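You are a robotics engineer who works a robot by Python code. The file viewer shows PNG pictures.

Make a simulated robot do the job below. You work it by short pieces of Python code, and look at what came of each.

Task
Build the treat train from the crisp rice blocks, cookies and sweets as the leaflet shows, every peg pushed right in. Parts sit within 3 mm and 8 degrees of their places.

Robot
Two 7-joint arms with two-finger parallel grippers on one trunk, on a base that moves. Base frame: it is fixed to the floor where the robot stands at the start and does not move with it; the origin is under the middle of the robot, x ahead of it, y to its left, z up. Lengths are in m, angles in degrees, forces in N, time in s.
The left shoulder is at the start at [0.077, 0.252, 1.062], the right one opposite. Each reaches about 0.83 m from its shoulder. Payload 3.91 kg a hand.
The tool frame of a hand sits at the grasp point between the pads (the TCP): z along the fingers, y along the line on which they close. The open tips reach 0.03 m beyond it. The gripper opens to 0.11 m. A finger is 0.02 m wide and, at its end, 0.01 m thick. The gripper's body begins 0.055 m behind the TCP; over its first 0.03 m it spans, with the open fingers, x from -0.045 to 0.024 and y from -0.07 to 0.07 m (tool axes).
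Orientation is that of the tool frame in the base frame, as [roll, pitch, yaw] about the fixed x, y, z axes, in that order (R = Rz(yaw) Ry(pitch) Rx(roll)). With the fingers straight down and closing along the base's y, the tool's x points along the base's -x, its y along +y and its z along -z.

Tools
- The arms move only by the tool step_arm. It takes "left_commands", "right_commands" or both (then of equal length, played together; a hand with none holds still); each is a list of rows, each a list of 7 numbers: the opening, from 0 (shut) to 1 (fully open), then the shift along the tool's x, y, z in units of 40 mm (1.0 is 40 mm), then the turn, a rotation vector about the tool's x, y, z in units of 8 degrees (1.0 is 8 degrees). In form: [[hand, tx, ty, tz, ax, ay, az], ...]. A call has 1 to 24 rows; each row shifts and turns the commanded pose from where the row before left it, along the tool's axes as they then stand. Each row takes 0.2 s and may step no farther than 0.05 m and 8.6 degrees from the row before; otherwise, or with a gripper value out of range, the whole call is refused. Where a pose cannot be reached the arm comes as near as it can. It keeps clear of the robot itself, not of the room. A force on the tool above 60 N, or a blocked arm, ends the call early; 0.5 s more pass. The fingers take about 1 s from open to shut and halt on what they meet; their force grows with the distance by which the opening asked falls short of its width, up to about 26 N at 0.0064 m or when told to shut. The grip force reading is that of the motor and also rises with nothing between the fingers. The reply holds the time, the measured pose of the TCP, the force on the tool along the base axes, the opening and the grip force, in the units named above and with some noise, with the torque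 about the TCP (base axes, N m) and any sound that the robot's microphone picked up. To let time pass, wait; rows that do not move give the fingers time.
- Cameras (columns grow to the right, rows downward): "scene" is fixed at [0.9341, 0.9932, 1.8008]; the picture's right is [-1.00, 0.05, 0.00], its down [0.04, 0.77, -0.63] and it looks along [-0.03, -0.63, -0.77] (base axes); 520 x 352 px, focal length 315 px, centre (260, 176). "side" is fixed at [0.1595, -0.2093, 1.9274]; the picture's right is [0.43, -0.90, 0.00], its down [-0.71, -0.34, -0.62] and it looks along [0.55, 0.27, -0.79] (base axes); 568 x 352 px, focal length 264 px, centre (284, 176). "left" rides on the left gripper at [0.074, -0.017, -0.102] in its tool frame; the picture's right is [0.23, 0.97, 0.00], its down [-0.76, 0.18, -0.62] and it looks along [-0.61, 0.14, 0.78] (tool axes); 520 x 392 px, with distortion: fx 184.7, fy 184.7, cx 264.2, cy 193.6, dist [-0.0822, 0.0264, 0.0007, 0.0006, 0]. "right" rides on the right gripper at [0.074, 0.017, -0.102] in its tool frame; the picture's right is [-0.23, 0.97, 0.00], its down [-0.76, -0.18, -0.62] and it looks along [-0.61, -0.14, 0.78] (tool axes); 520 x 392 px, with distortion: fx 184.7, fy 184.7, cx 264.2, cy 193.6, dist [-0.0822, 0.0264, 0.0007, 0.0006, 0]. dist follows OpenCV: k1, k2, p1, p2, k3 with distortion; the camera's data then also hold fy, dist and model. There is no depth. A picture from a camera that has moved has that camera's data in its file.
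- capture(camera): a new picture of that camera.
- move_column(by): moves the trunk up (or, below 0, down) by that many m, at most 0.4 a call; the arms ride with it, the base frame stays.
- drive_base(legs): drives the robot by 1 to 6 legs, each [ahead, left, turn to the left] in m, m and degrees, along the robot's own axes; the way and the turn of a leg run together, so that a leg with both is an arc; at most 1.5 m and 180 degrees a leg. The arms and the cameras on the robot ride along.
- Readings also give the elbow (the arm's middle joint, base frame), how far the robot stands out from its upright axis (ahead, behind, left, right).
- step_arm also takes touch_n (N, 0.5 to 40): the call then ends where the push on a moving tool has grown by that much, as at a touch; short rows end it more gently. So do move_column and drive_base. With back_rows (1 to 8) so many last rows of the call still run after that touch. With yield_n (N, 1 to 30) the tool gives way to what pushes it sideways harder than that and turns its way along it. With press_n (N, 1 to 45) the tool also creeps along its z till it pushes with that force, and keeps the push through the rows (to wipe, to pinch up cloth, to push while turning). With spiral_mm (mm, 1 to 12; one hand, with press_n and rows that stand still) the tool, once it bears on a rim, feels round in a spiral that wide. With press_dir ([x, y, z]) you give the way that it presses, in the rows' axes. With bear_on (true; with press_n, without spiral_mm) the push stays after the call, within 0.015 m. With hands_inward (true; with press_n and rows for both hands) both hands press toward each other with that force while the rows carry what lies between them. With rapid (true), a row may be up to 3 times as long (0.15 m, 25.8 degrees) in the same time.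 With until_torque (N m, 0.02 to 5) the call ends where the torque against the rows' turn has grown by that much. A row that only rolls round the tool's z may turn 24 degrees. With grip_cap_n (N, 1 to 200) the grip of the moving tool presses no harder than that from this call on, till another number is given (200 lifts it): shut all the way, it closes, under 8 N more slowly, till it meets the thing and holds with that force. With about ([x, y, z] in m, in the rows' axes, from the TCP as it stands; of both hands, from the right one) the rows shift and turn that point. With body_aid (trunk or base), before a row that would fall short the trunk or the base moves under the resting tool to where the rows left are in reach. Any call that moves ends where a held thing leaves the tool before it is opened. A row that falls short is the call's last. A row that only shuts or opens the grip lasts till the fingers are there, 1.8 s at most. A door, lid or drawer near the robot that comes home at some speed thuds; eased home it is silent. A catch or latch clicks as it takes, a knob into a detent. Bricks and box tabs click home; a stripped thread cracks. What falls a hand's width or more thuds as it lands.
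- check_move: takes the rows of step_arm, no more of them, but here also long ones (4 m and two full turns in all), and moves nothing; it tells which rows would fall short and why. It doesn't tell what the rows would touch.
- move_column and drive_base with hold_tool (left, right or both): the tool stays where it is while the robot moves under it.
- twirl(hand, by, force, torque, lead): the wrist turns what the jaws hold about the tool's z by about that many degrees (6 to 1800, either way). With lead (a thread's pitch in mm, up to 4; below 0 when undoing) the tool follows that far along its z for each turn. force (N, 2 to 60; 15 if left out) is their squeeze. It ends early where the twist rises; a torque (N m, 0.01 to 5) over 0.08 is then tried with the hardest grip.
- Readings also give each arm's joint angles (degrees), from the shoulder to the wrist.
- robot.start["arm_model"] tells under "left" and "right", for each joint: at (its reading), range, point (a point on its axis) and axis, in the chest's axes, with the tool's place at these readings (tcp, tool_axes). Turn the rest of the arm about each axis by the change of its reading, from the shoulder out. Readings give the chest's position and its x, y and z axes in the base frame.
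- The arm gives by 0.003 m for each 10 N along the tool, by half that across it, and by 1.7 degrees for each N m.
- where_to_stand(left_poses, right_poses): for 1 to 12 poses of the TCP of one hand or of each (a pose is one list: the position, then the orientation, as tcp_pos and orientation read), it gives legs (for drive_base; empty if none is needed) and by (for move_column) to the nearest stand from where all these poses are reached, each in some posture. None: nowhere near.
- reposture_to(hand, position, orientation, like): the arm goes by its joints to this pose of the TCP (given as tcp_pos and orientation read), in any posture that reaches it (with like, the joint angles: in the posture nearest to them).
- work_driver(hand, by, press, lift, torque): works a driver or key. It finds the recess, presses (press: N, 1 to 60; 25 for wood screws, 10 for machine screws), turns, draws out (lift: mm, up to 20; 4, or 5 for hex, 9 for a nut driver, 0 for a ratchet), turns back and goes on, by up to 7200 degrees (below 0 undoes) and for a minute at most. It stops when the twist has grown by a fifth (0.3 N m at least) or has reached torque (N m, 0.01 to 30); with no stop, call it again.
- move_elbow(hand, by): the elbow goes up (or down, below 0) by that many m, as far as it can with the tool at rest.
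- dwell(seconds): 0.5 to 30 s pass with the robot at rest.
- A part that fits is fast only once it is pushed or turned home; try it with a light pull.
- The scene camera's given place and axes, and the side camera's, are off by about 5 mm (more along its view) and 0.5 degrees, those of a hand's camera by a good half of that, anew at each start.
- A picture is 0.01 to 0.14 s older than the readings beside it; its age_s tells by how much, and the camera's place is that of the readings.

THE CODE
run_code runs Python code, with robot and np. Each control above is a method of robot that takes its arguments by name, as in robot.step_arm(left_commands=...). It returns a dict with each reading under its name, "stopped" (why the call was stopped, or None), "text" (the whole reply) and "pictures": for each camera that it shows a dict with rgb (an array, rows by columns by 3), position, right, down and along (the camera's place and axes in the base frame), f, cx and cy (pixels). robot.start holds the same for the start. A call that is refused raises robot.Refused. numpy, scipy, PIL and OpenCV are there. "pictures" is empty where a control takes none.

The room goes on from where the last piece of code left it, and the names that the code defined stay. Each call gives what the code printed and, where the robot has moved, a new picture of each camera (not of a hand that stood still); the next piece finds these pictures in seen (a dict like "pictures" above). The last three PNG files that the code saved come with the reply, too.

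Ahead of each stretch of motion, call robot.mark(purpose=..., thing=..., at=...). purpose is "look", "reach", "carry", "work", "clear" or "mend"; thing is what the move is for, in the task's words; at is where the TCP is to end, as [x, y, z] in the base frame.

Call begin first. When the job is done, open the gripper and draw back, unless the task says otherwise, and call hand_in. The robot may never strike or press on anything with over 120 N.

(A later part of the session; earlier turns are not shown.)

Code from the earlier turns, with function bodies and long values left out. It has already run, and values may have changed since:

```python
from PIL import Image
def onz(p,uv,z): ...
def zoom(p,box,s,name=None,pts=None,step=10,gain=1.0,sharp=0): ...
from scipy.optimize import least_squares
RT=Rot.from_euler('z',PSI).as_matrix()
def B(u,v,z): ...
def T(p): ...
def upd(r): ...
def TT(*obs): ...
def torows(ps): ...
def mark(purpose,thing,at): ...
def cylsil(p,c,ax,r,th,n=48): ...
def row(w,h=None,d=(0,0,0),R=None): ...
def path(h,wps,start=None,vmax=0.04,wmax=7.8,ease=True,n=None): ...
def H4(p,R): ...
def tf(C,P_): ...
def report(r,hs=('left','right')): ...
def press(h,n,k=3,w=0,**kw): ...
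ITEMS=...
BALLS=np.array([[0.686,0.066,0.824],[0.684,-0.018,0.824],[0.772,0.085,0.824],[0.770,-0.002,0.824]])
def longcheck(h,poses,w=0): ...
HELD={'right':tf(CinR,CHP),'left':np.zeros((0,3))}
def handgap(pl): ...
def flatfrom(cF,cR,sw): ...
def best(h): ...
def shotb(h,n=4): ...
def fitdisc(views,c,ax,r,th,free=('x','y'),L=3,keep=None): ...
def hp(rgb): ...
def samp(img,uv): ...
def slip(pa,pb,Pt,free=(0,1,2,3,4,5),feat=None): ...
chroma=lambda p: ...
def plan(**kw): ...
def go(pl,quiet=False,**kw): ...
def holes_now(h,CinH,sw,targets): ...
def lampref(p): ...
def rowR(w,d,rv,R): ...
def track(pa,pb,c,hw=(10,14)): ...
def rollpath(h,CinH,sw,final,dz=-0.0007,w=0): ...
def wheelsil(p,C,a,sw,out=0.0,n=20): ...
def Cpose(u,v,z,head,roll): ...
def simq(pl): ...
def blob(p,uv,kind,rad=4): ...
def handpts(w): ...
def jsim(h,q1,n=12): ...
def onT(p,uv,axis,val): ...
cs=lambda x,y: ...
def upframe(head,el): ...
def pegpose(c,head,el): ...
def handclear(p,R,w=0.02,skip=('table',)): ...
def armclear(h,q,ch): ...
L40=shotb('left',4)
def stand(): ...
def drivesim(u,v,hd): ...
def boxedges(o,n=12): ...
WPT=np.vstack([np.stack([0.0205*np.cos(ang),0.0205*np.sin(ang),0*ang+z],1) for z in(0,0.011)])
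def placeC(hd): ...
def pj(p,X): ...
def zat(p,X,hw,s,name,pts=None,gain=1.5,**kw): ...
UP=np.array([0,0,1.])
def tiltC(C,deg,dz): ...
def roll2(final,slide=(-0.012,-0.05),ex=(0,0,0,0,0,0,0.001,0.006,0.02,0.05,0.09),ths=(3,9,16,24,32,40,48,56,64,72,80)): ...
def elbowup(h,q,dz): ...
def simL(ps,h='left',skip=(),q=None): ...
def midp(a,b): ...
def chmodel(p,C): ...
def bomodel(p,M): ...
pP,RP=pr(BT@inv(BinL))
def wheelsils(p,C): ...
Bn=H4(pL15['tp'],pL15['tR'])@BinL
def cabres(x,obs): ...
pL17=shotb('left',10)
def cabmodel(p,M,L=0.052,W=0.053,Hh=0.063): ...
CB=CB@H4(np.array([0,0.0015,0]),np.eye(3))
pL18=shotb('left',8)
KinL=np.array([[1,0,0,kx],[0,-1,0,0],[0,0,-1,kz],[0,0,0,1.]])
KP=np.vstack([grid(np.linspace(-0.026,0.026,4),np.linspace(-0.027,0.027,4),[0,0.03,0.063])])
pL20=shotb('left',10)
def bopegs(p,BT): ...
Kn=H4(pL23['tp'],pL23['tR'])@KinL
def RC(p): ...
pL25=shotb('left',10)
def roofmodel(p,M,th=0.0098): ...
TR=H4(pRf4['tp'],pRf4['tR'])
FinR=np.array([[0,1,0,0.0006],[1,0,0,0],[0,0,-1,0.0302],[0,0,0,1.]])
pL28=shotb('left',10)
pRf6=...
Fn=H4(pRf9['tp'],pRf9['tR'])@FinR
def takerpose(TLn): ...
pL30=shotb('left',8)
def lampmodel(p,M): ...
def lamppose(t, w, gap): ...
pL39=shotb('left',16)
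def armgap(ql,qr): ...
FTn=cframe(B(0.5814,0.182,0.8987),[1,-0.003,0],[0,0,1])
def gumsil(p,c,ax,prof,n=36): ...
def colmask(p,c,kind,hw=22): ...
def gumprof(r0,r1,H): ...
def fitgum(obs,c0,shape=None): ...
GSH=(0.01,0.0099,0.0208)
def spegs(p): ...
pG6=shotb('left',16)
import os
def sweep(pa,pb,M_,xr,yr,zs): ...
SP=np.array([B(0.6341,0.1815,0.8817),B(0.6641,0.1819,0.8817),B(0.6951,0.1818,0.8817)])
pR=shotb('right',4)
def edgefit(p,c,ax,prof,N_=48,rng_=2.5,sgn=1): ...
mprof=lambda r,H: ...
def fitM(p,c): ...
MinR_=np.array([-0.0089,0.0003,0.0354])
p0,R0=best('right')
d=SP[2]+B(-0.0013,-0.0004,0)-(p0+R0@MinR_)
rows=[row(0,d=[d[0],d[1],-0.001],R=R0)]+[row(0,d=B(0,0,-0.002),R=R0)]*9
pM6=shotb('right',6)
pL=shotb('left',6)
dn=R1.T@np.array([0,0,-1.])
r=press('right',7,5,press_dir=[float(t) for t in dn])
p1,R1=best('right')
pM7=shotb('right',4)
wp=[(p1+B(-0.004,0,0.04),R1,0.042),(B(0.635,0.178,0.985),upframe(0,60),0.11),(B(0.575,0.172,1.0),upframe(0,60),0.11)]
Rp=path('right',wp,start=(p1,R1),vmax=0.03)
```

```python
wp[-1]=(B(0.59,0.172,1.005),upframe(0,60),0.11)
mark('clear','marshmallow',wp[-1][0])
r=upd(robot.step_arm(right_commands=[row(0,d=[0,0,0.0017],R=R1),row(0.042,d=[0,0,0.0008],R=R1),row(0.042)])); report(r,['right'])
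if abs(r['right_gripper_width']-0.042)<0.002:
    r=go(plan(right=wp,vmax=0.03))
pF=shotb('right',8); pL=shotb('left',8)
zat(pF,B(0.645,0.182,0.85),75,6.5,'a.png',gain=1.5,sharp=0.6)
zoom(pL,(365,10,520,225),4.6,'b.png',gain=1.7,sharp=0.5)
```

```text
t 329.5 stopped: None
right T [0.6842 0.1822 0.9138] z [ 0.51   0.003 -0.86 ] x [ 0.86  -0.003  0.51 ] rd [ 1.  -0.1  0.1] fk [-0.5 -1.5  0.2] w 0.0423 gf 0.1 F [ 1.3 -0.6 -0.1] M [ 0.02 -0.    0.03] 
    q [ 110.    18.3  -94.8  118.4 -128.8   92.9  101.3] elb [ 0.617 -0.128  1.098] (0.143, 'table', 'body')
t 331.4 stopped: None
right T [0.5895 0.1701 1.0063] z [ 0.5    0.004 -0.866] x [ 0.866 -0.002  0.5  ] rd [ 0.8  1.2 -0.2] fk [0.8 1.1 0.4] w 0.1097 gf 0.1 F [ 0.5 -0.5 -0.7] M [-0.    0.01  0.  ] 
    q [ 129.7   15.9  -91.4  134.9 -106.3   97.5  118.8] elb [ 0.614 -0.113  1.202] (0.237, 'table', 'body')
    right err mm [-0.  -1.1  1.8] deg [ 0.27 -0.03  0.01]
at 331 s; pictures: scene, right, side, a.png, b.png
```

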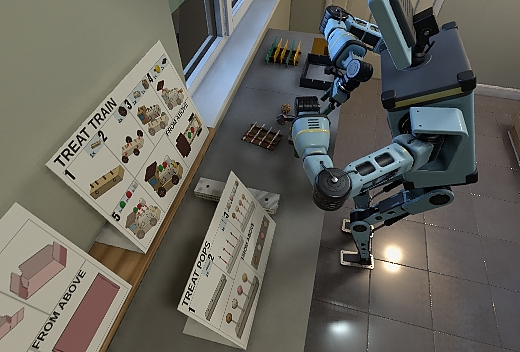

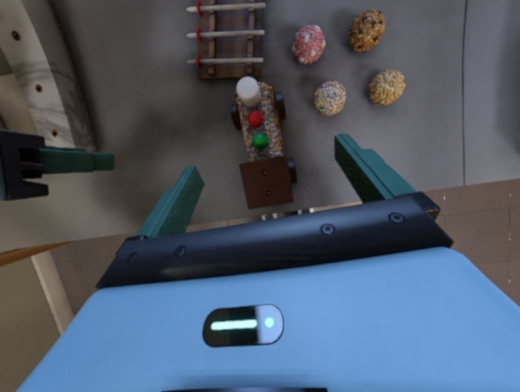

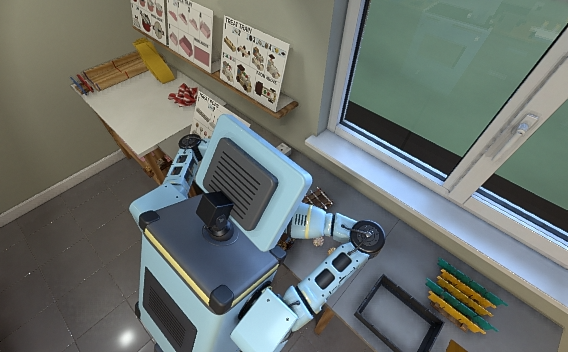

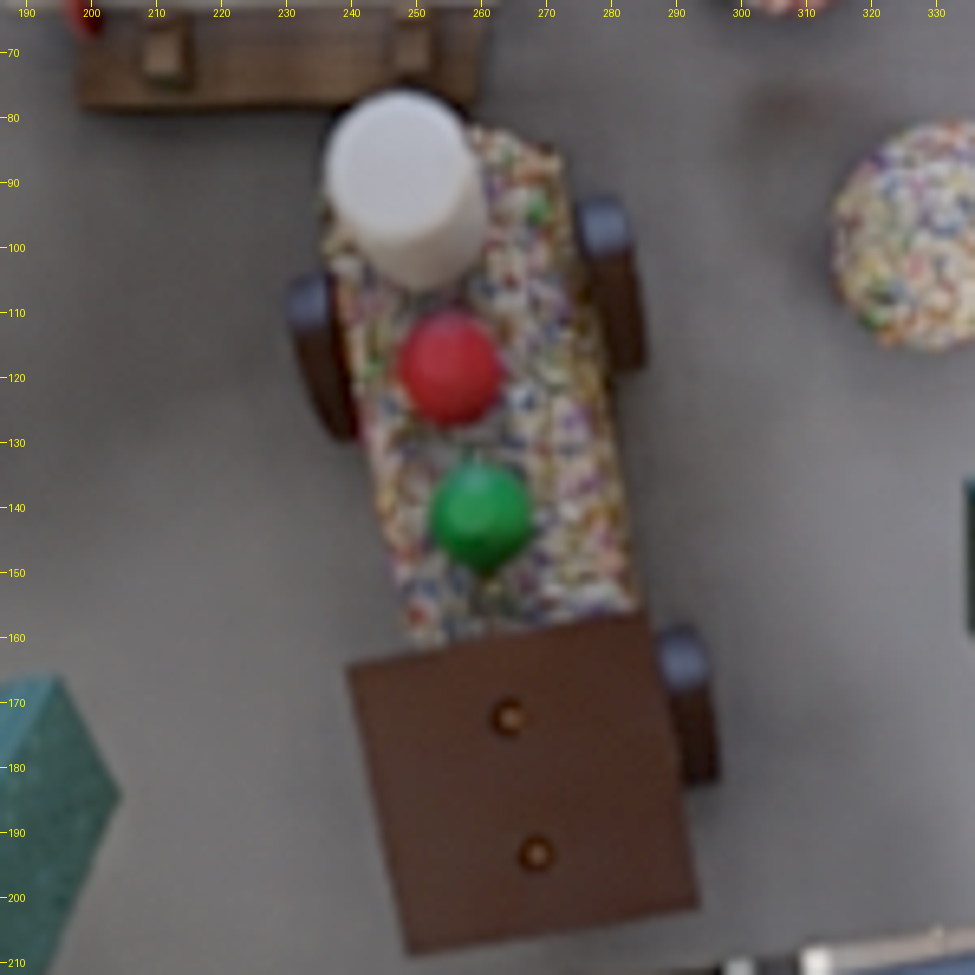

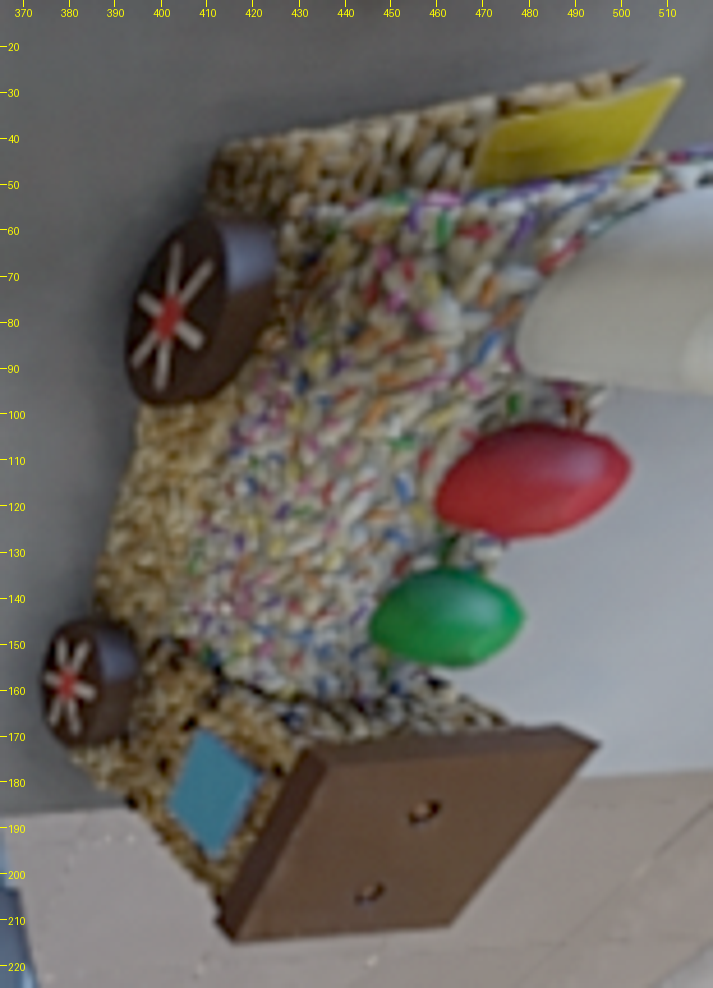

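```python
for k_,(a_,b_) in {'roof FL':((239.3,164.3),(436.5,174.5)),'roof FR':((285.5,156),(495.5,172)),'roof RL':((248.7,208.8),(416,214.5)),'roof RR':((293.7,201.5),(463,211)),'hole1':((264.2,172.4),(457,186.2)),'hole2':((268.5,193.3),(445.5,204))}.items(): print(k_,TT((pF,a_),(pL,b_)))
for nm_,kind,c_ in (('red','r',SP[1]),('green','g',SP[0])):
    ob=[(pF,colmask(pF,c_+[0,0,0.01],kind,hw=13)),(pL,colmask(pL,c_+[0,0,0.01],kind,hw=26))]
    an=np.linspace(0,2*np.pi,36,endpoint=False); N=np.stack([np.cos(an),np.sin(an)],1); sup=[(N@m.T).max(1) for p,m in ob]
    s=least_squares(lambda x:np.concatenate([(gumsil(p,x,UP,gumprof(*GSH))[0]*N).sum(1)-s_ for (p,m),s_ in zip(ob,sup)]),c_,x_scale=1e-3,loss='soft_l1',f_scale=0.4); print(nm_,T(s.x),np.abs(s.fun).mean())
print('marsh top',T(onz(pF,(247.3,87),0.9117)))
print(KP.max(0),KP.min(0),RP.max(0),RP.min(0), WPT if len(np.ravel(WPT))<20 else (WPT.max(0),WPT.min(0)))
print('hubs L',T(onz(pL,(401.5,79),0.8225)),T(onz(pL,(379.5,158.5),0.8225)))
for k_ in ('pL10','pB0','pC1'): pass
cands=[]
for k_,v_ in list(globals().items()):
    if isinstance(v_,dict) and 'rgb' in v_ and 'position' in v_ and 'tp' in v_:
        X=CB[:3,3]+[0,0,0.06]; dd=np.linalg.norm(np.array(v_['position'])-X)
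        if dd<0.3 and (X-np.array(v_['position']))@np.array(v_['along'])>0.3*dd:
            uv=pj(v_,X)[0]
            if 10<uv[0]<510 and 10<uv[1]<210: cands.append((round(float(dd),3),k_,uv.round(0).tolist(),T(np.array(v_['position'])).round(3).tolist()))
print(sorted(cands))
```

```text
roof FL (array([0.611 , 0.2092, 0.9067]), [0.001, 0.001])
roof FR (array([0.6091, 0.1521, 0.9088]), [0.0007, 0.0007])
roof RL (array([0.5537, 0.2094, 0.9084]), [0.0005, 0.0005])
roof RR (array([0.5531, 0.1524, 0.9089]), [0.0004, 0.0004])
hole1 (array([0.5947, 0.181 , 0.9089]), [0.0003, 0.0003])
hole2 (array([0.5686, 0.1808, 0.9092]), [0.0003, 0.0003])
red [0.6638 0.1814 0.8816] 0.7560404569735937
green [0.6344 0.181  0.8817] 0.3409698991753276
marsh top [0.6944 0.1804 0.9117]
[0.026 0.027 0.063] [-0.026 -0.027  0.   ] [ 0.8115 -0.0027  0.5091] [-0.2443 -0.958  -0.8475] (array([0.0205, 0.0205, 0.011 ]), array([-0.0205, -0.0205,  0.    ]))
hubs L [0.6908 0.2217 0.8225] [0.587  0.2222 0.8225]
[(0.125, 'pL19', [262.0, 195.0], [0.676, 0.477, 0.958]), (0.126, 'pL18', [262.0, 195.0], [0.677, 0.477, 0.958]), (0.189, 'pL17', [263.0, 146.0], [0.676, 0.476, 1.032]), (0.23, 'pL20', [61.0, 60.0], [0.653, 0.277, 1.028]), (0.232, 'L40', [276.0, 94.0], [0.64, 0.398, 1.089]), (0.234, 'pL12', [74.0, 201.0], [0.667, 0.282, 1.034]), (0.242, 'pL', [235.0, 170.0], [0.732, 0.375, 1.064]), (0.278, 'pR23', [289.0, 172.0], [0.759, 0.216, 0.964]), (0.278, 'pR24', [289.0, 172.0], [0.759, 0.216, 0.964]), (0.279, 'pR21', [290.0, 173.0], [0.759, 0.214, 0.963]), (0.279, 'pR22', [289.0, 172.0], [0.759, 0.215, 0.964])]
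at 331 s; pictures: none, as the robot has not moved
```

```python
def boxpts(M_,hx,hy,z0,z1,n=8):
    P=[]
    for z in (z0,z1):
        for t in np.linspace(-1,1,n): P+=[[hx*t,hy,z],[hx*t,-hy,z],[hx,hy*t,z],[-hx,hy*t,z]]
    return tf(M_,np.array(P))
Mf=H4(B(0.5817,0.1808,0),RT)
zoom(pL,(395,150,505,225),9,'a.png',gain=2.0,sharp=0.5,pts=pj(pL,boxpts(Mf,0.0285,0.0285,0.8967,0.9088)))
zat(pL20,CB[:3,3]+[0,0,0.04],55,8,'b.png',pts=pj(pL20,boxpts(CB,0.026,0.027,0,0.063)),gain=1.5,sharp=0.5)
print([(float(a),b,float(c)) for a,b,c in sweep(pL17,pL18,CB,(-0.02,0.02),(0.006,0.02),np.arange(0.057,0.071,0.001))])
print([(float(a),b,float(c)) for a,b,c in sweep(pL17,L40,CB,(-0.02,0.02),(0.006,0.02),np.arange(0.057,0.071,0.001))])
zoom(pR,(200,80,330,230),5,'c.png',gain=1.6) if False else None
```

```text
[(0.057, 0.29, 0.0015), (0.058, 0.35, 0.001), (0.059, 0.42, 0.001), (0.06, 0.5, 0.001), (0.061, 0.57, 0.001), (0.062, 0.61, 0.001), (0.063, 0.62, 0.001), (0.064, 0.61, 0.001), (0.065, 0.59, 0.001), (0.066, 0.55, 0.001), (0.067, 0.48, 0.001), (0.068, 0.4, 0.001), (0.069, 0.33, 0.001), (0.07, 0.28, 0.0005)]
[(0.057, 0.12, -0.0005), (0.058, 0.12, -0.001), (0.059, 0.13, -0.0015), (0.06, 0.14, -0.0015), (0.061, 0.14, -0.0015), (0.062, 0.14, -0.0015), (0.063, 0.13, -0.0015), (0.064, 0.13, -0.0015), (0.065, 0.12, -0.0015), (0.066, 0.12, -0.0015), (0.067, 0.11, -0.0015), (0.068, 0.1, -0.0015), (0.069, 0.1, -0.0015), (0.07, 0.09, -0.0015)]
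at 331 s; pictures: a.png, b.png
```

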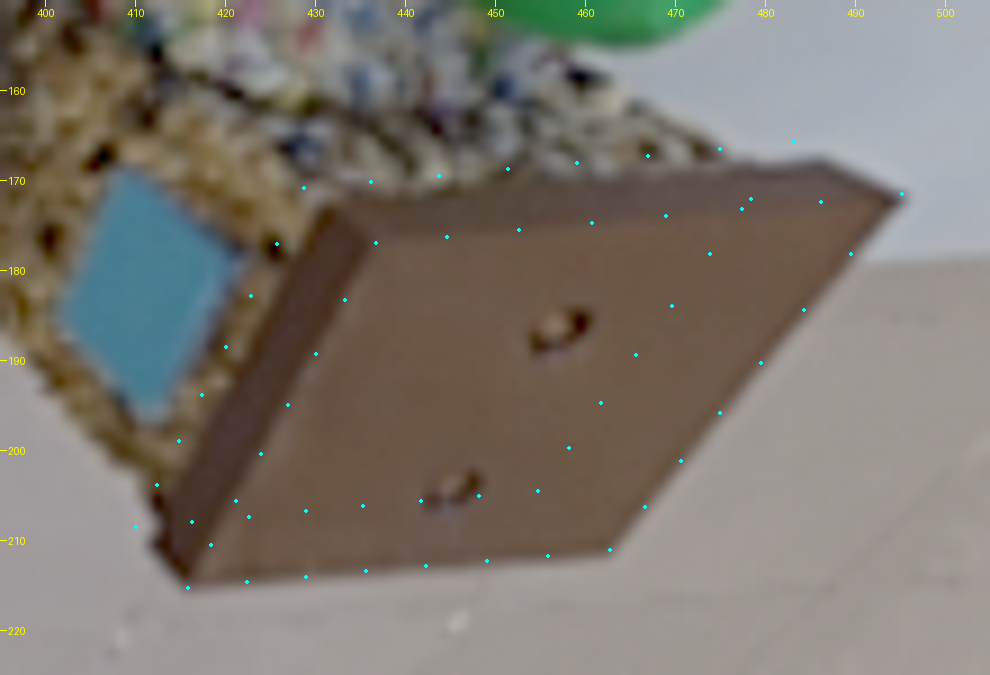

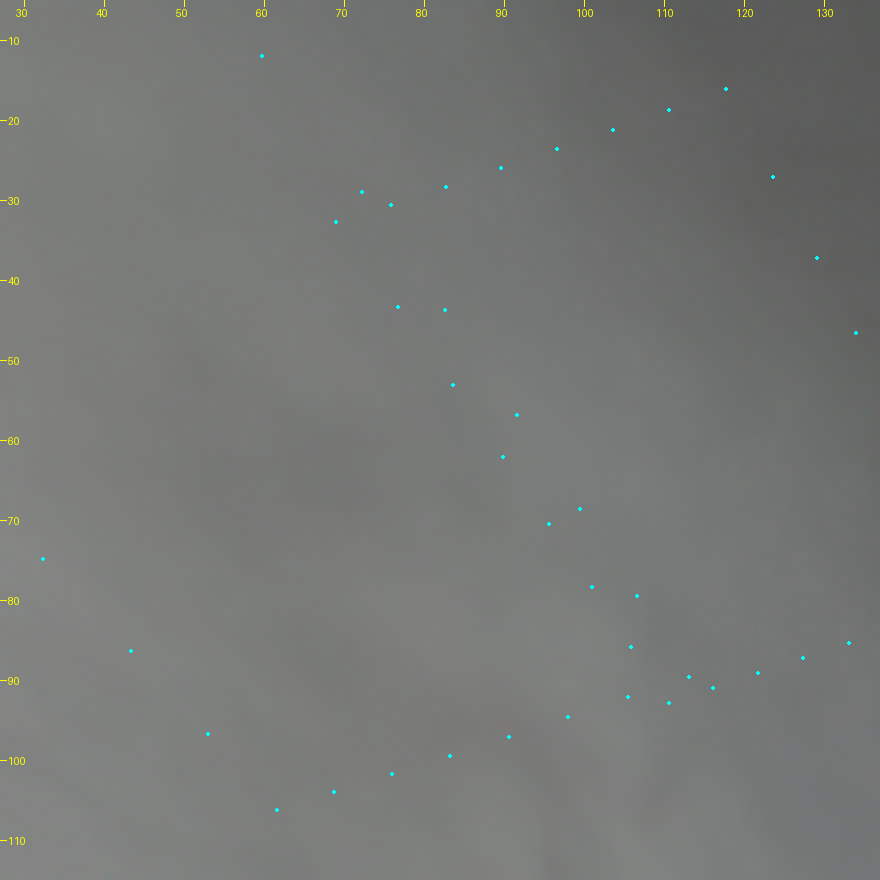

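```python
X=B(0.5817,0.181,0.899); L_=[]
for k_,v_ in list(globals().items()):
    if isinstance(v_,dict) and 'rgb' in v_ and 'position' in v_ and 'tp' in v_ and k_.startswith('p'):
        pc=np.array(v_['position']); dd=np.linalg.norm(pc-X)
        if dd<0.45 and (X-pc)@np.array(v_['along'])>0.3*dd:
            uv=pj(v_,X)[0]
            if 0<uv[0]<520 and 0<uv[1]<260: L_.append((k_,round(float(dd),3),int(np.degrees(np.arcsin((pc-X)[2]/dd))),uv.round(0).tolist(),T(pc).round(3).tolist()))
for l_ in L_: print(l_)
print(KinL,FinR,T(TR) if np.ndim(TR)==1 else T(TR[:3,3]),T(Fn[:3,3]),T(FTn[:3,3]),T(Kn[:3,3]),T(Bn[:3,3]))
print(os.listdir('pics')[:10],len(os.listdir('pics')))
```

```text
('p', 0.175, 42, [251.0, 223.0], [0.71, 0.198, 1.016])
('pR', 0.193, 36, [283.0, 240.0], [0.735, 0.166, 1.015])
('pL', 0.296, 33, [444.0, 190.0], [0.732, 0.375, 1.064])
('pF', 0.235, 81, [267.0, 182.0], [0.601, 0.154, 1.132])
('pB1', 0.378, 29, [74.0, 149.0], [0.694, -0.128, 1.086])
('pC6', 0.096, 51, [209.0, 129.0], [0.595, 0.123, 0.974])
('pC7', 0.088, 46, [195.0, 115.0], [0.595, 0.122, 0.962])
('pC8', 0.087, 46, [194.0, 115.0], [0.595, 0.122, 0.962])
('pR1', 0.244, 36, [190.0, 39.0], [0.656, -0.0, 1.045])
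('pL1', 0.147, 32, [246.0, 258.0], [0.704, 0.174, 0.979])
('pR2', 0.244, 36, [190.0, 39.0], [0.656, -0.0, 1.044])
('pR3', 0.244, 36, [191.0, 40.0], [0.654, 0.0, 1.045])
('pR4', 0.244, 36, [190.0, 40.0], [0.656, -0.0, 1.044])
('pR5', 0.244, 36, [190.0, 40.0], [0.656, 0.0, 1.044])
('pR6', 0.278, 88, [266.0, 44.0], [0.586, 0.176, 1.177])
('pL6', 0.176, 28, [125.0, 221.0], [0.72, 0.251, 0.982])
('pR7', 0.23, 87, [265.0, 41.0], [0.588, 0.174, 1.128])
('pL7', 0.177, 28, [125.0, 220.0], [0.721, 0.251, 0.982])
('pR8', 0.228, 87, [265.0, 41.0], [0.588, 0.175, 1.127])
('pR9', 0.061, 74, [209.0, 77.0], [0.58, 0.197, 0.958])
('pR10', 0.051, 70, [196.0, 87.0], [0.579, 0.198, 0.947])
('pR14', 0.085, 32, [261.0, 254.0], [0.513, 0.199, 0.945])
('pR15', 0.085, 32, [261.0, 254.0], [0.513, 0.199, 0.945])
('pL20', 0.176, 47, [353.0, 183.0], [0.653, 0.277, 1.028])
('pL21', 0.14, 54, [265.0, 181.0], [0.66, 0.199, 1.014])
('pL22', 0.126, 49, [265.0, 199.0], [0.662, 0.199, 0.995])
('pL23', 0.123, 49, [264.0, 201.0], [0.661, 0.198, 0.992])
('pL24', 0.122, 48, [264.0, 204.0], [0.661, 0.198, 0.99])
('pL25', 0.089, 63, [384.0, 16.0], [0.612, 0.207, 0.978])
('pL28', 0.287, 33, [416.0, 153.0], [0.677, 0.402, 1.056])
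('pRf6', 0.158, 75, [251.0, 108.0], [0.601, 0.215, 1.052])
('pRf7', 0.165, 62, [262.0, 157.0], [0.6, 0.254, 1.046])
('pRf8', 0.152, 61, [262.0, 163.0], [0.6, 0.252, 1.032])
('pL29', 0.287, 33, [415.0, 153.0], [0.676, 0.402, 1.056])
('pRf9', 0.152, 60, [262.0, 163.0], [0.6, 0.253, 1.032])
('pRf10', 0.151, 60, [262.0, 162.0], [0.599, 0.253, 1.031])
('pL30', 0.288, 33, [415.0, 153.0], [0.676, 0.402, 1.057])
('pL31', 0.288, 33, [415.0, 153.0], [0.676, 0.402, 1.057])
('pL32', 0.288, 33, [415.0, 153.0], [0.676, 0.402, 1.057])
('pL33', 0.288, 33, [415.0, 153.0], [0.676, 0.402, 1.057])
('pL34', 0.288, 33, [415.0, 153.0], [0.676, 0.402, 1.057])
('pL35', 0.288, 33, [415.0, 153.0], [0.676, 0.402, 1.057])
('pL36', 0.287, 33, [415.0, 153.0], [0.676, 0.402, 1.056])
('pL37', 0.288, 33, [415.0, 153.0], [0.676, 0.402, 1.057])
('pL38', 0.288, 33, [415.0, 153.0], [0.676, 0.402, 1.057])
('pL39', 0.288, 33, [415.0, 153.0], [0.676, 0.402, 1.057])
('pL40', 0.175, 85, [256.0, 176.0], [0.596, 0.181, 1.073])
('pL41', 0.169, 85, [257.0, 176.0], [0.595, 0.183, 1.067])
('pL42', 0.169, 85, [257.0, 176.0], [0.595, 0.183, 1.067])
('pL43', 0.169, 85, [257.0, 176.0], [0.595, 0.183, 1.067])
('pL44', 0.169, 85, [257.0, 176.0], [0.595, 0.183, 1.067])
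('pL45', 0.169, 85, [257.0, 176.0], [0.595, 0.183, 1.067])
('pG5', 0.202, 48, [253.0, 201.0], [0.714, 0.198, 1.051])
('pD5', 0.282, 31, [90.0, 204.0], [0.739, 0.001, 1.048])
('pG6', 0.183, 45, [252.0, 212.0], [0.709, 0.199, 1.029])
[[ 1.      0.      0.     -0.0017]
 [ 0.     -1.      0.      0.    ]
 [ 0.      0.     -1.      0.0538]
 [ 0.      0.      0.      1.    ]] [[ 0.      1.      0.      0.0006]
 [ 1.      0.      0.      0.    ]
 [ 0.      0.     -1.      0.0302]
 [ 0.      0.      0.      1.    ]] [ 0.6778 -0.0947  0.8308] [0.5837 0.1823 0.8988] [0.5814 0.182  0.8987] [0.5826 0.1827 0.8347] [0.6616 0.1819 0.8336]
['1353_scene.png', '2211_right.json', '2163_right.json', '893_side.png', '738_right.png', '1644_right.json', '2458_right.png', '1630_right.json', '147_right.json', '2566_left.png'] 6056
at 331 s; pictures: none, as the robot has not moved
```

```python
ims=[]
for p_ in [pL28,pL30,pL39]:
    ims.append(zoom(p_,(375,120,475,200),5,None,gain=1.9,sharp=0.6))
im=Image.new('RGB',(1500,400)); [im.paste(x_,(500*i,0)) for i,x_ in enumerate(ims)]; im.save('a.png')
zoom(pL25,(200,0,520,200),3.5,'b.png',gain=1.6,sharp=0.5)
zat(pRf6,X,75,6,'c.png',gain=1.6,sharp=0.5)
```

```text
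at 331 s; pictures: a.png, b.png, c.png
```

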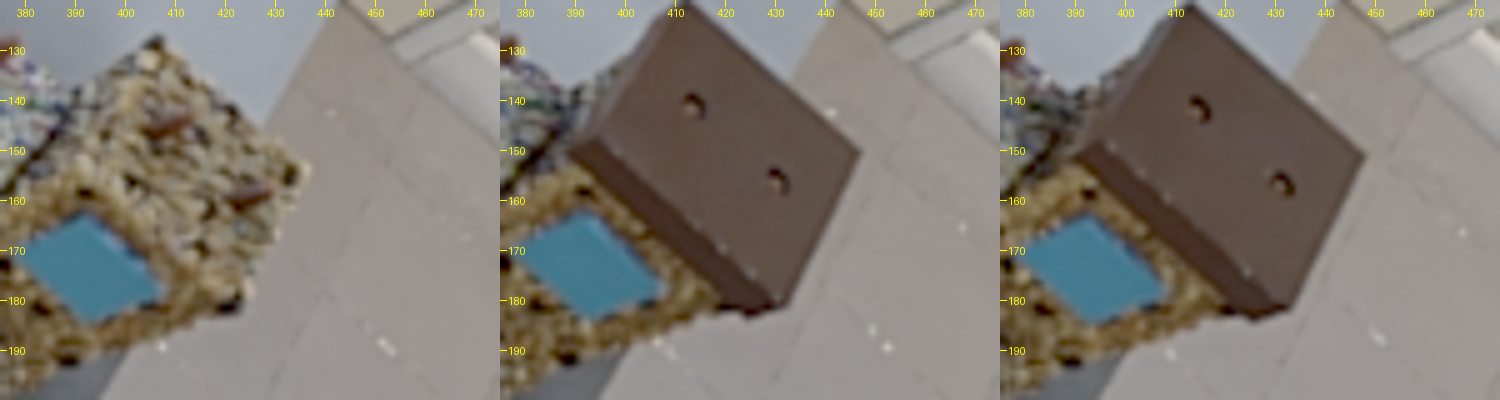

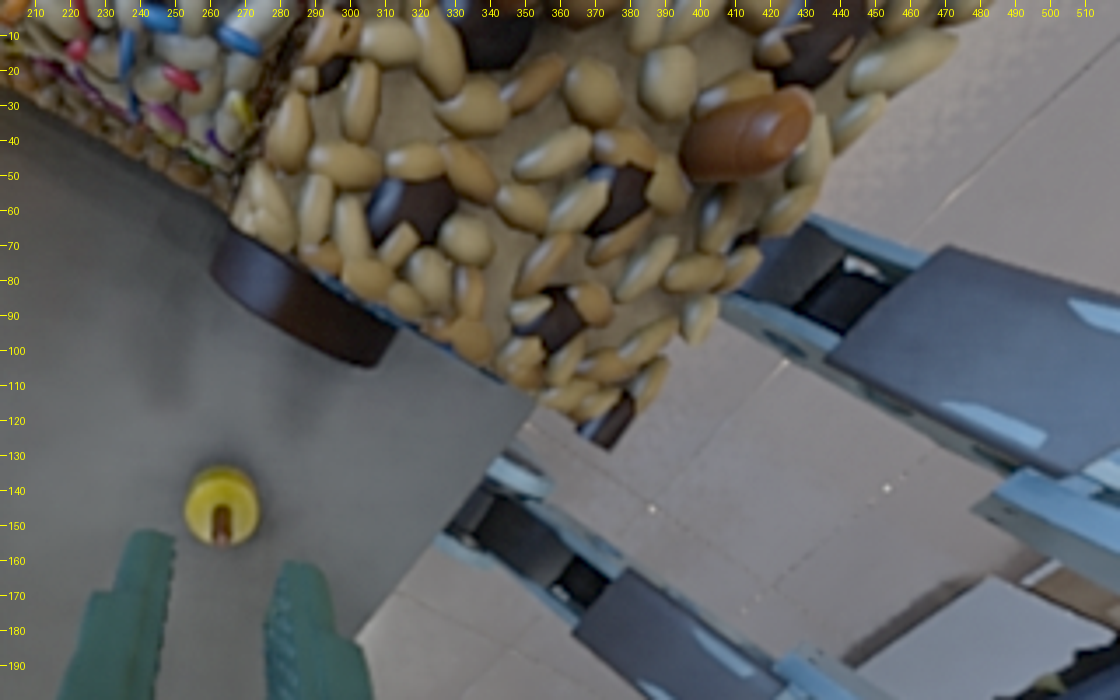

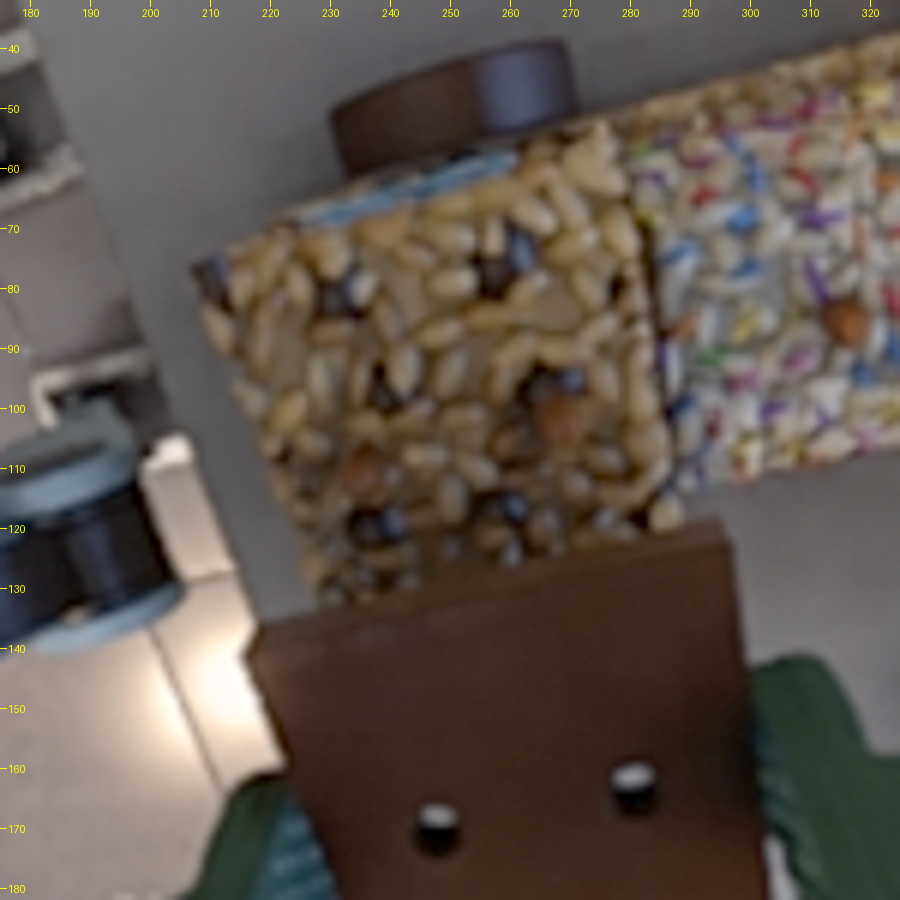

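```python
Mk=H4(B(0.5814,0.182,0),RT); zs=np.arange(0.893,0.905,0.001)
for a_,b_,yr in ((pL28,pRf6,(-0.012,0.02)),(pL25,pRf6,(0.002,0.022)),(pL28,pL25,(0.002,0.022))):
    print([(float(a),b) for a,b,c in sweep(a_,b_,Mk,(-0.02,0.02),yr,zs)])
for a_,b_ in [((317,60),(257,77)),((360,88),(232,81)),((378,57),(240,98)),((374,120),(210,78)),((426,29),(235,110.5))]: print(TT((pL25,a_),(pRf6,b_)))
print('tips',TT((pL28,(412.3,143.6)),(pRf6,(268,101.5))),TT((pL28,(428.6,158.5)),(pRf6,(235,110.5))))
def edges(p_,z0,z1,hx,hy,c): return pj(p_,boxpts(H4(B(*c,0),RT),hx,hy,z0,z1,7))
zoom(pL28,(375,115,455,195),11,'a.png',gain=1.9,sharp=0.6,pts=edges(pL28,0.899,0.899,0.026,0.027,(0.5814,0.182)))
zoom(pL30,(375,115,455,195),11,'b.png',gain=1.9,sharp=0.6,pts=edges(pL30,0.899,0.9088,0.0285,0.0285,(0.5814,0.182)))
```

```text
[(0.893, 0.37), (0.894, 0.42), (0.895, 0.48), (0.896, 0.54), (0.897, 0.59), (0.898, 0.57), (0.899, 0.53), (0.9, 0.46), (0.901, 0.36), (0.902, 0.21), (0.903, 0.07), (0.904, -0.01), (0.905, -0.06)]
[(0.893, 0.57), (0.894, 0.64), (0.895, 0.7), (0.896, 0.76), (0.897, 0.81), (0.898, 0.84), (0.899, 0.85), (0.9, 0.84), (0.901, 0.81), (0.902, 0.76), (0.903, 0.7), (0.904, 0.63), (0.905, 0.55)]
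[(0.893, 0.09), (0.894, 0.2), (0.895, 0.34), (0.896, 0.47), (0.897, 0.52), (0.898, 0.58), (0.899, 0.63), (0.9, 0.63), (0.901, 0.53), (0.902, 0.42), (0.903, 0.36), (0.904, 0.34), (0.905, 0.32)]
(array([0.5916, 0.1995, 0.888 ]), [0.0001, 0.0001])
(array([0.5738, 0.2014, 0.8989]), [0.0012, 0.0012])
(array([0.5765, 0.1903, 0.902 ]), [0.0002, 0.0002])
(array([0.5583, 0.2076, 0.8966]), [0.0009, 0.0009])
(array([0.5721, 0.1827, 0.9096]), [0.0018, 0.0018])
tips (array([0.5961, 0.1843, 0.9075]), [0.0003, 0.0003]) (array([0.5704, 0.1841, 0.9071]), [0.0005, 0.0005])
at 331 s; pictures: a.png, b.png
```

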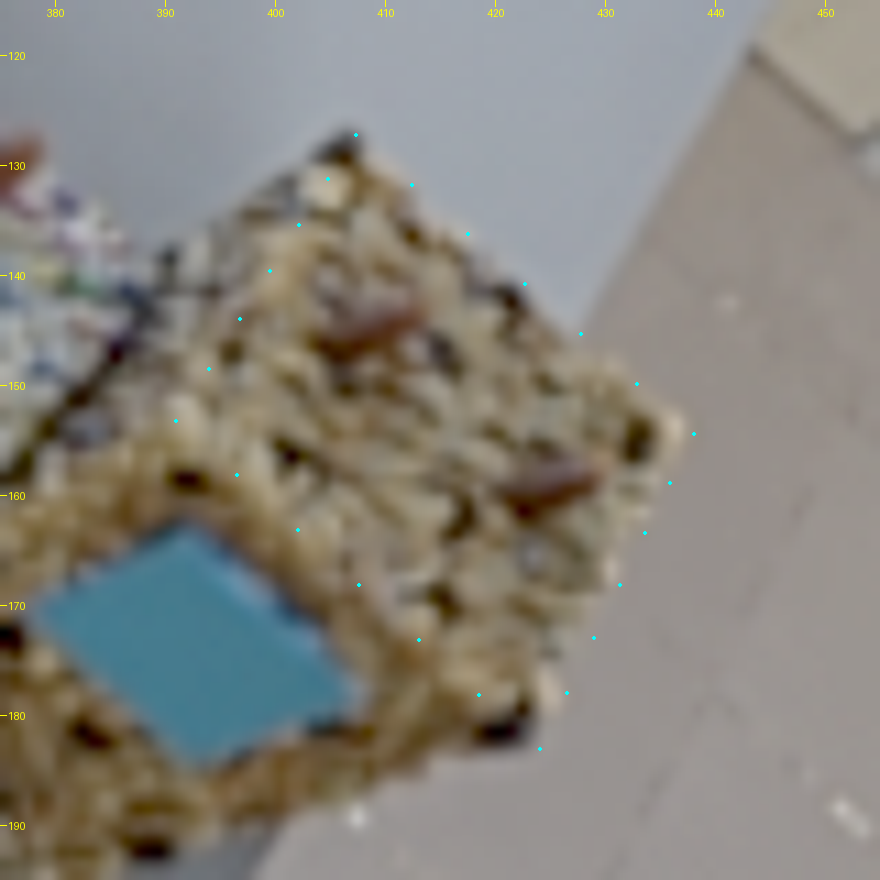

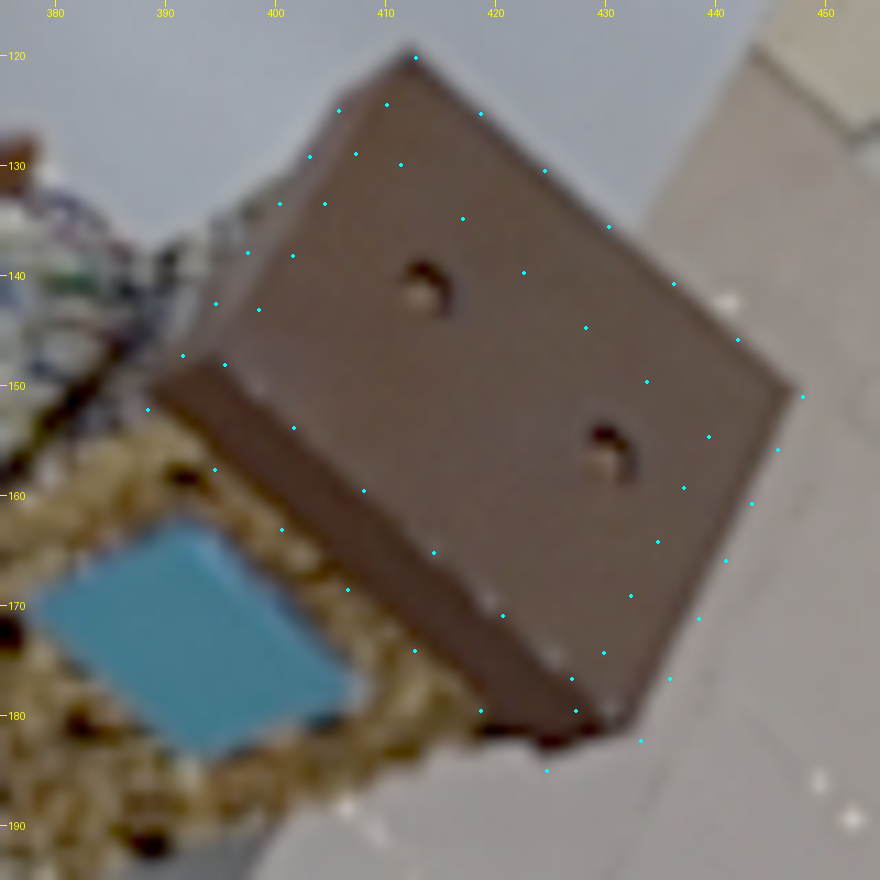

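```python
pts=[]; vc=0.1808
for u_ in (0.5867,0.6898):
    for sg_ in (-1,1):
        pts.append(cylsil(pF,B(u_,vc+sg_*0.0385,0.8215),B(0,-sg_,0),0.0205,0.0105,24)[0])
zat(pF,B(0.64,0.182,0.83),62,8,'a.png',gain=1.7,sharp=0.5,pts=np.vstack(pts))
Image.fromarray(pF['rgb'].astype(np.uint8)).resize((1040,784),Image.BICUBIC).save('b.png')
print([T(onz(pF,uv,0.824)).round(3) for uv in [(330.5,98),(387,87),(309,43),(367.5,31)]],BALLS)
s0=robot.start['pictures']['scene']; s1=robot.capture(camera='scene')['pictures']['scene']
im=Image.new('RGB',(1200,1000)); 
for i,p_ in enumerate((s0,s1)): im.paste(Image.fromarray(np.array(p_['rgb']).astype(np.uint8)).crop((180,20,360,320)).resize((600,1000),Image.BICUBIC),(600*i,0))
im.save('c.png')
```

```text
[array([0.685, 0.067, 0.824]), array([ 0.683, -0.018,  0.824]), array([0.772, 0.085, 0.824]), array([ 0.768, -0.001,  0.824])] [[ 0.686  0.066  0.824]
 [ 0.684 -0.018  0.824]
 [ 0.772  0.085  0.824]
 [ 0.77  -0.002  0.824]]
at 331 s; pictures: a.png, b.png, c.png
```

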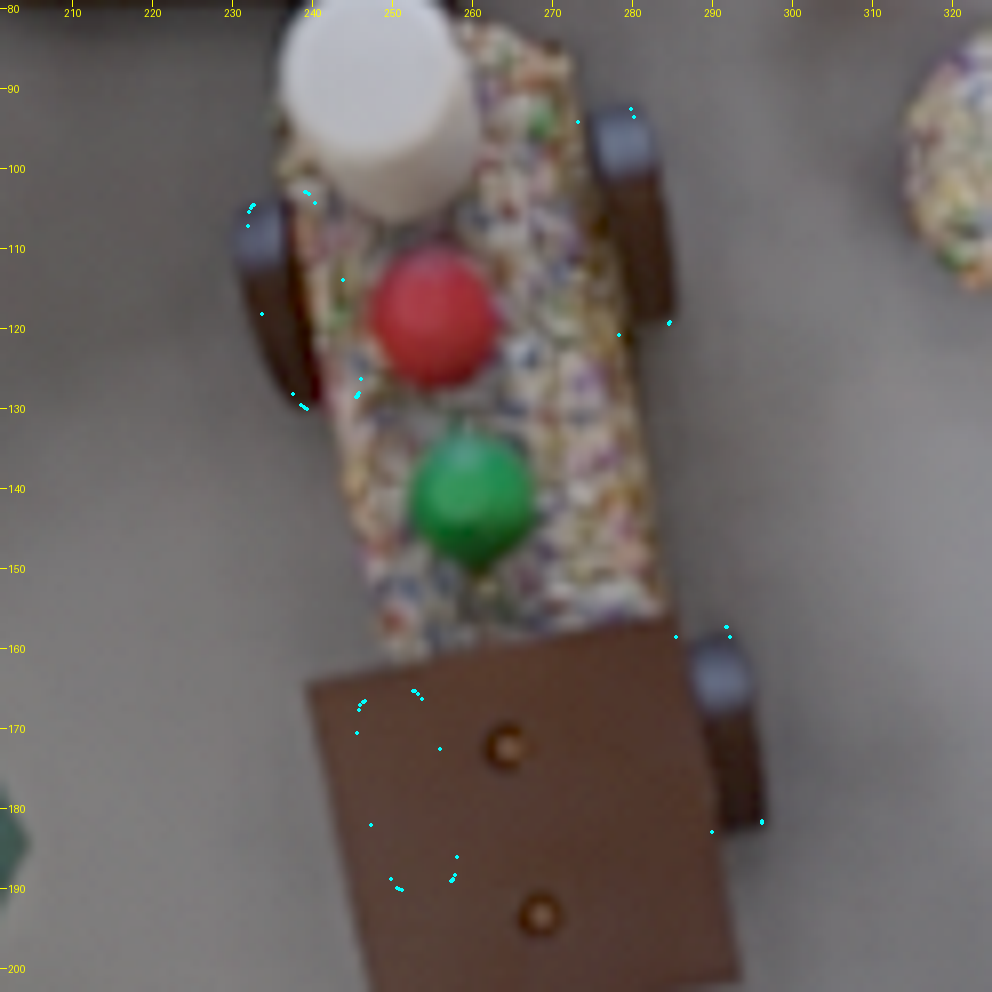

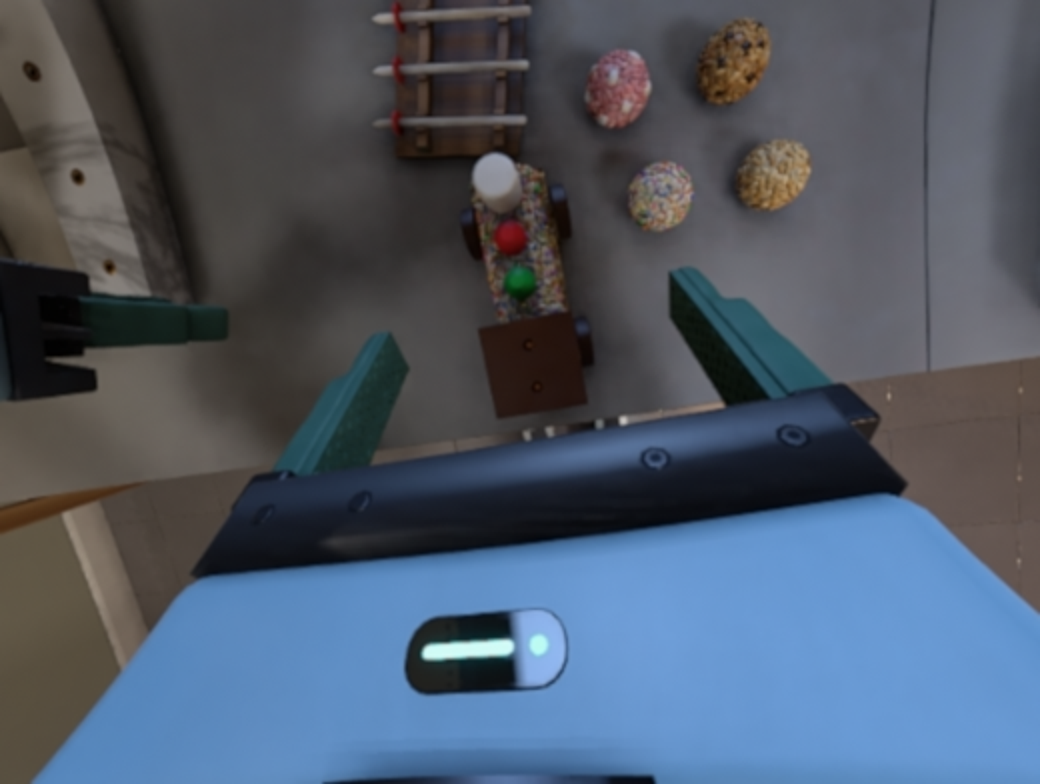

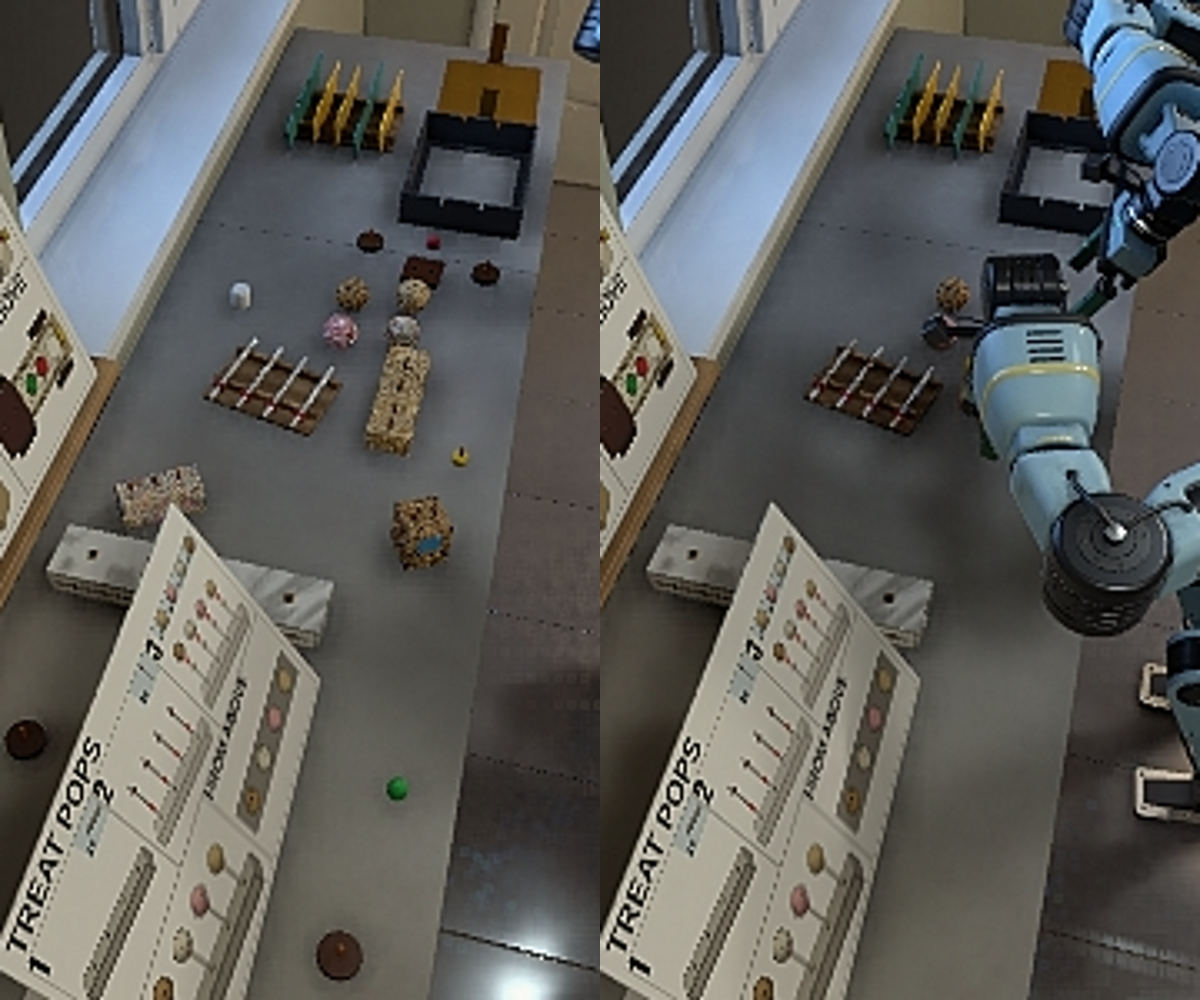

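```python
def wheelpts(p_,vc,half=0.0385,th=0.0105,us=(0.5867,0.6898)):
    P=[]
    for u_ in us:
        for sg_ in (-1,1):
            for dv in (half,half-th):
                a=np.linspace(0,2*np.pi,28,endpoint=False); P+=[B(u_+0.0205*np.cos(t),vc+sg_*dv,0.821+0.0205*np.sin(t)) for t in a]
    return pj(p_,np.array(P))
zat(pR,B(0.69,0.1815,0.825),60,8,'a.png',gain=1.9,sharp=0.5,pts=wheelpts(pR,0.1813,us=(0.6898,)))
zat(pG6,B(0.69,0.1815,0.825),60,8,'b.png',gain=1.9,sharp=0.5,pts=wheelpts(pG6,0.1818,us=(0.6898,)))
zat(pRf6,B(0.60,0.21,0.825),60,8,'c.png',gain=1.9,sharp=0.5,pts=wheelpts(pRf6,0.1825,us=(0.5867,)))
```

```text
at 331 s; pictures: a.png, b.png, c.png
```

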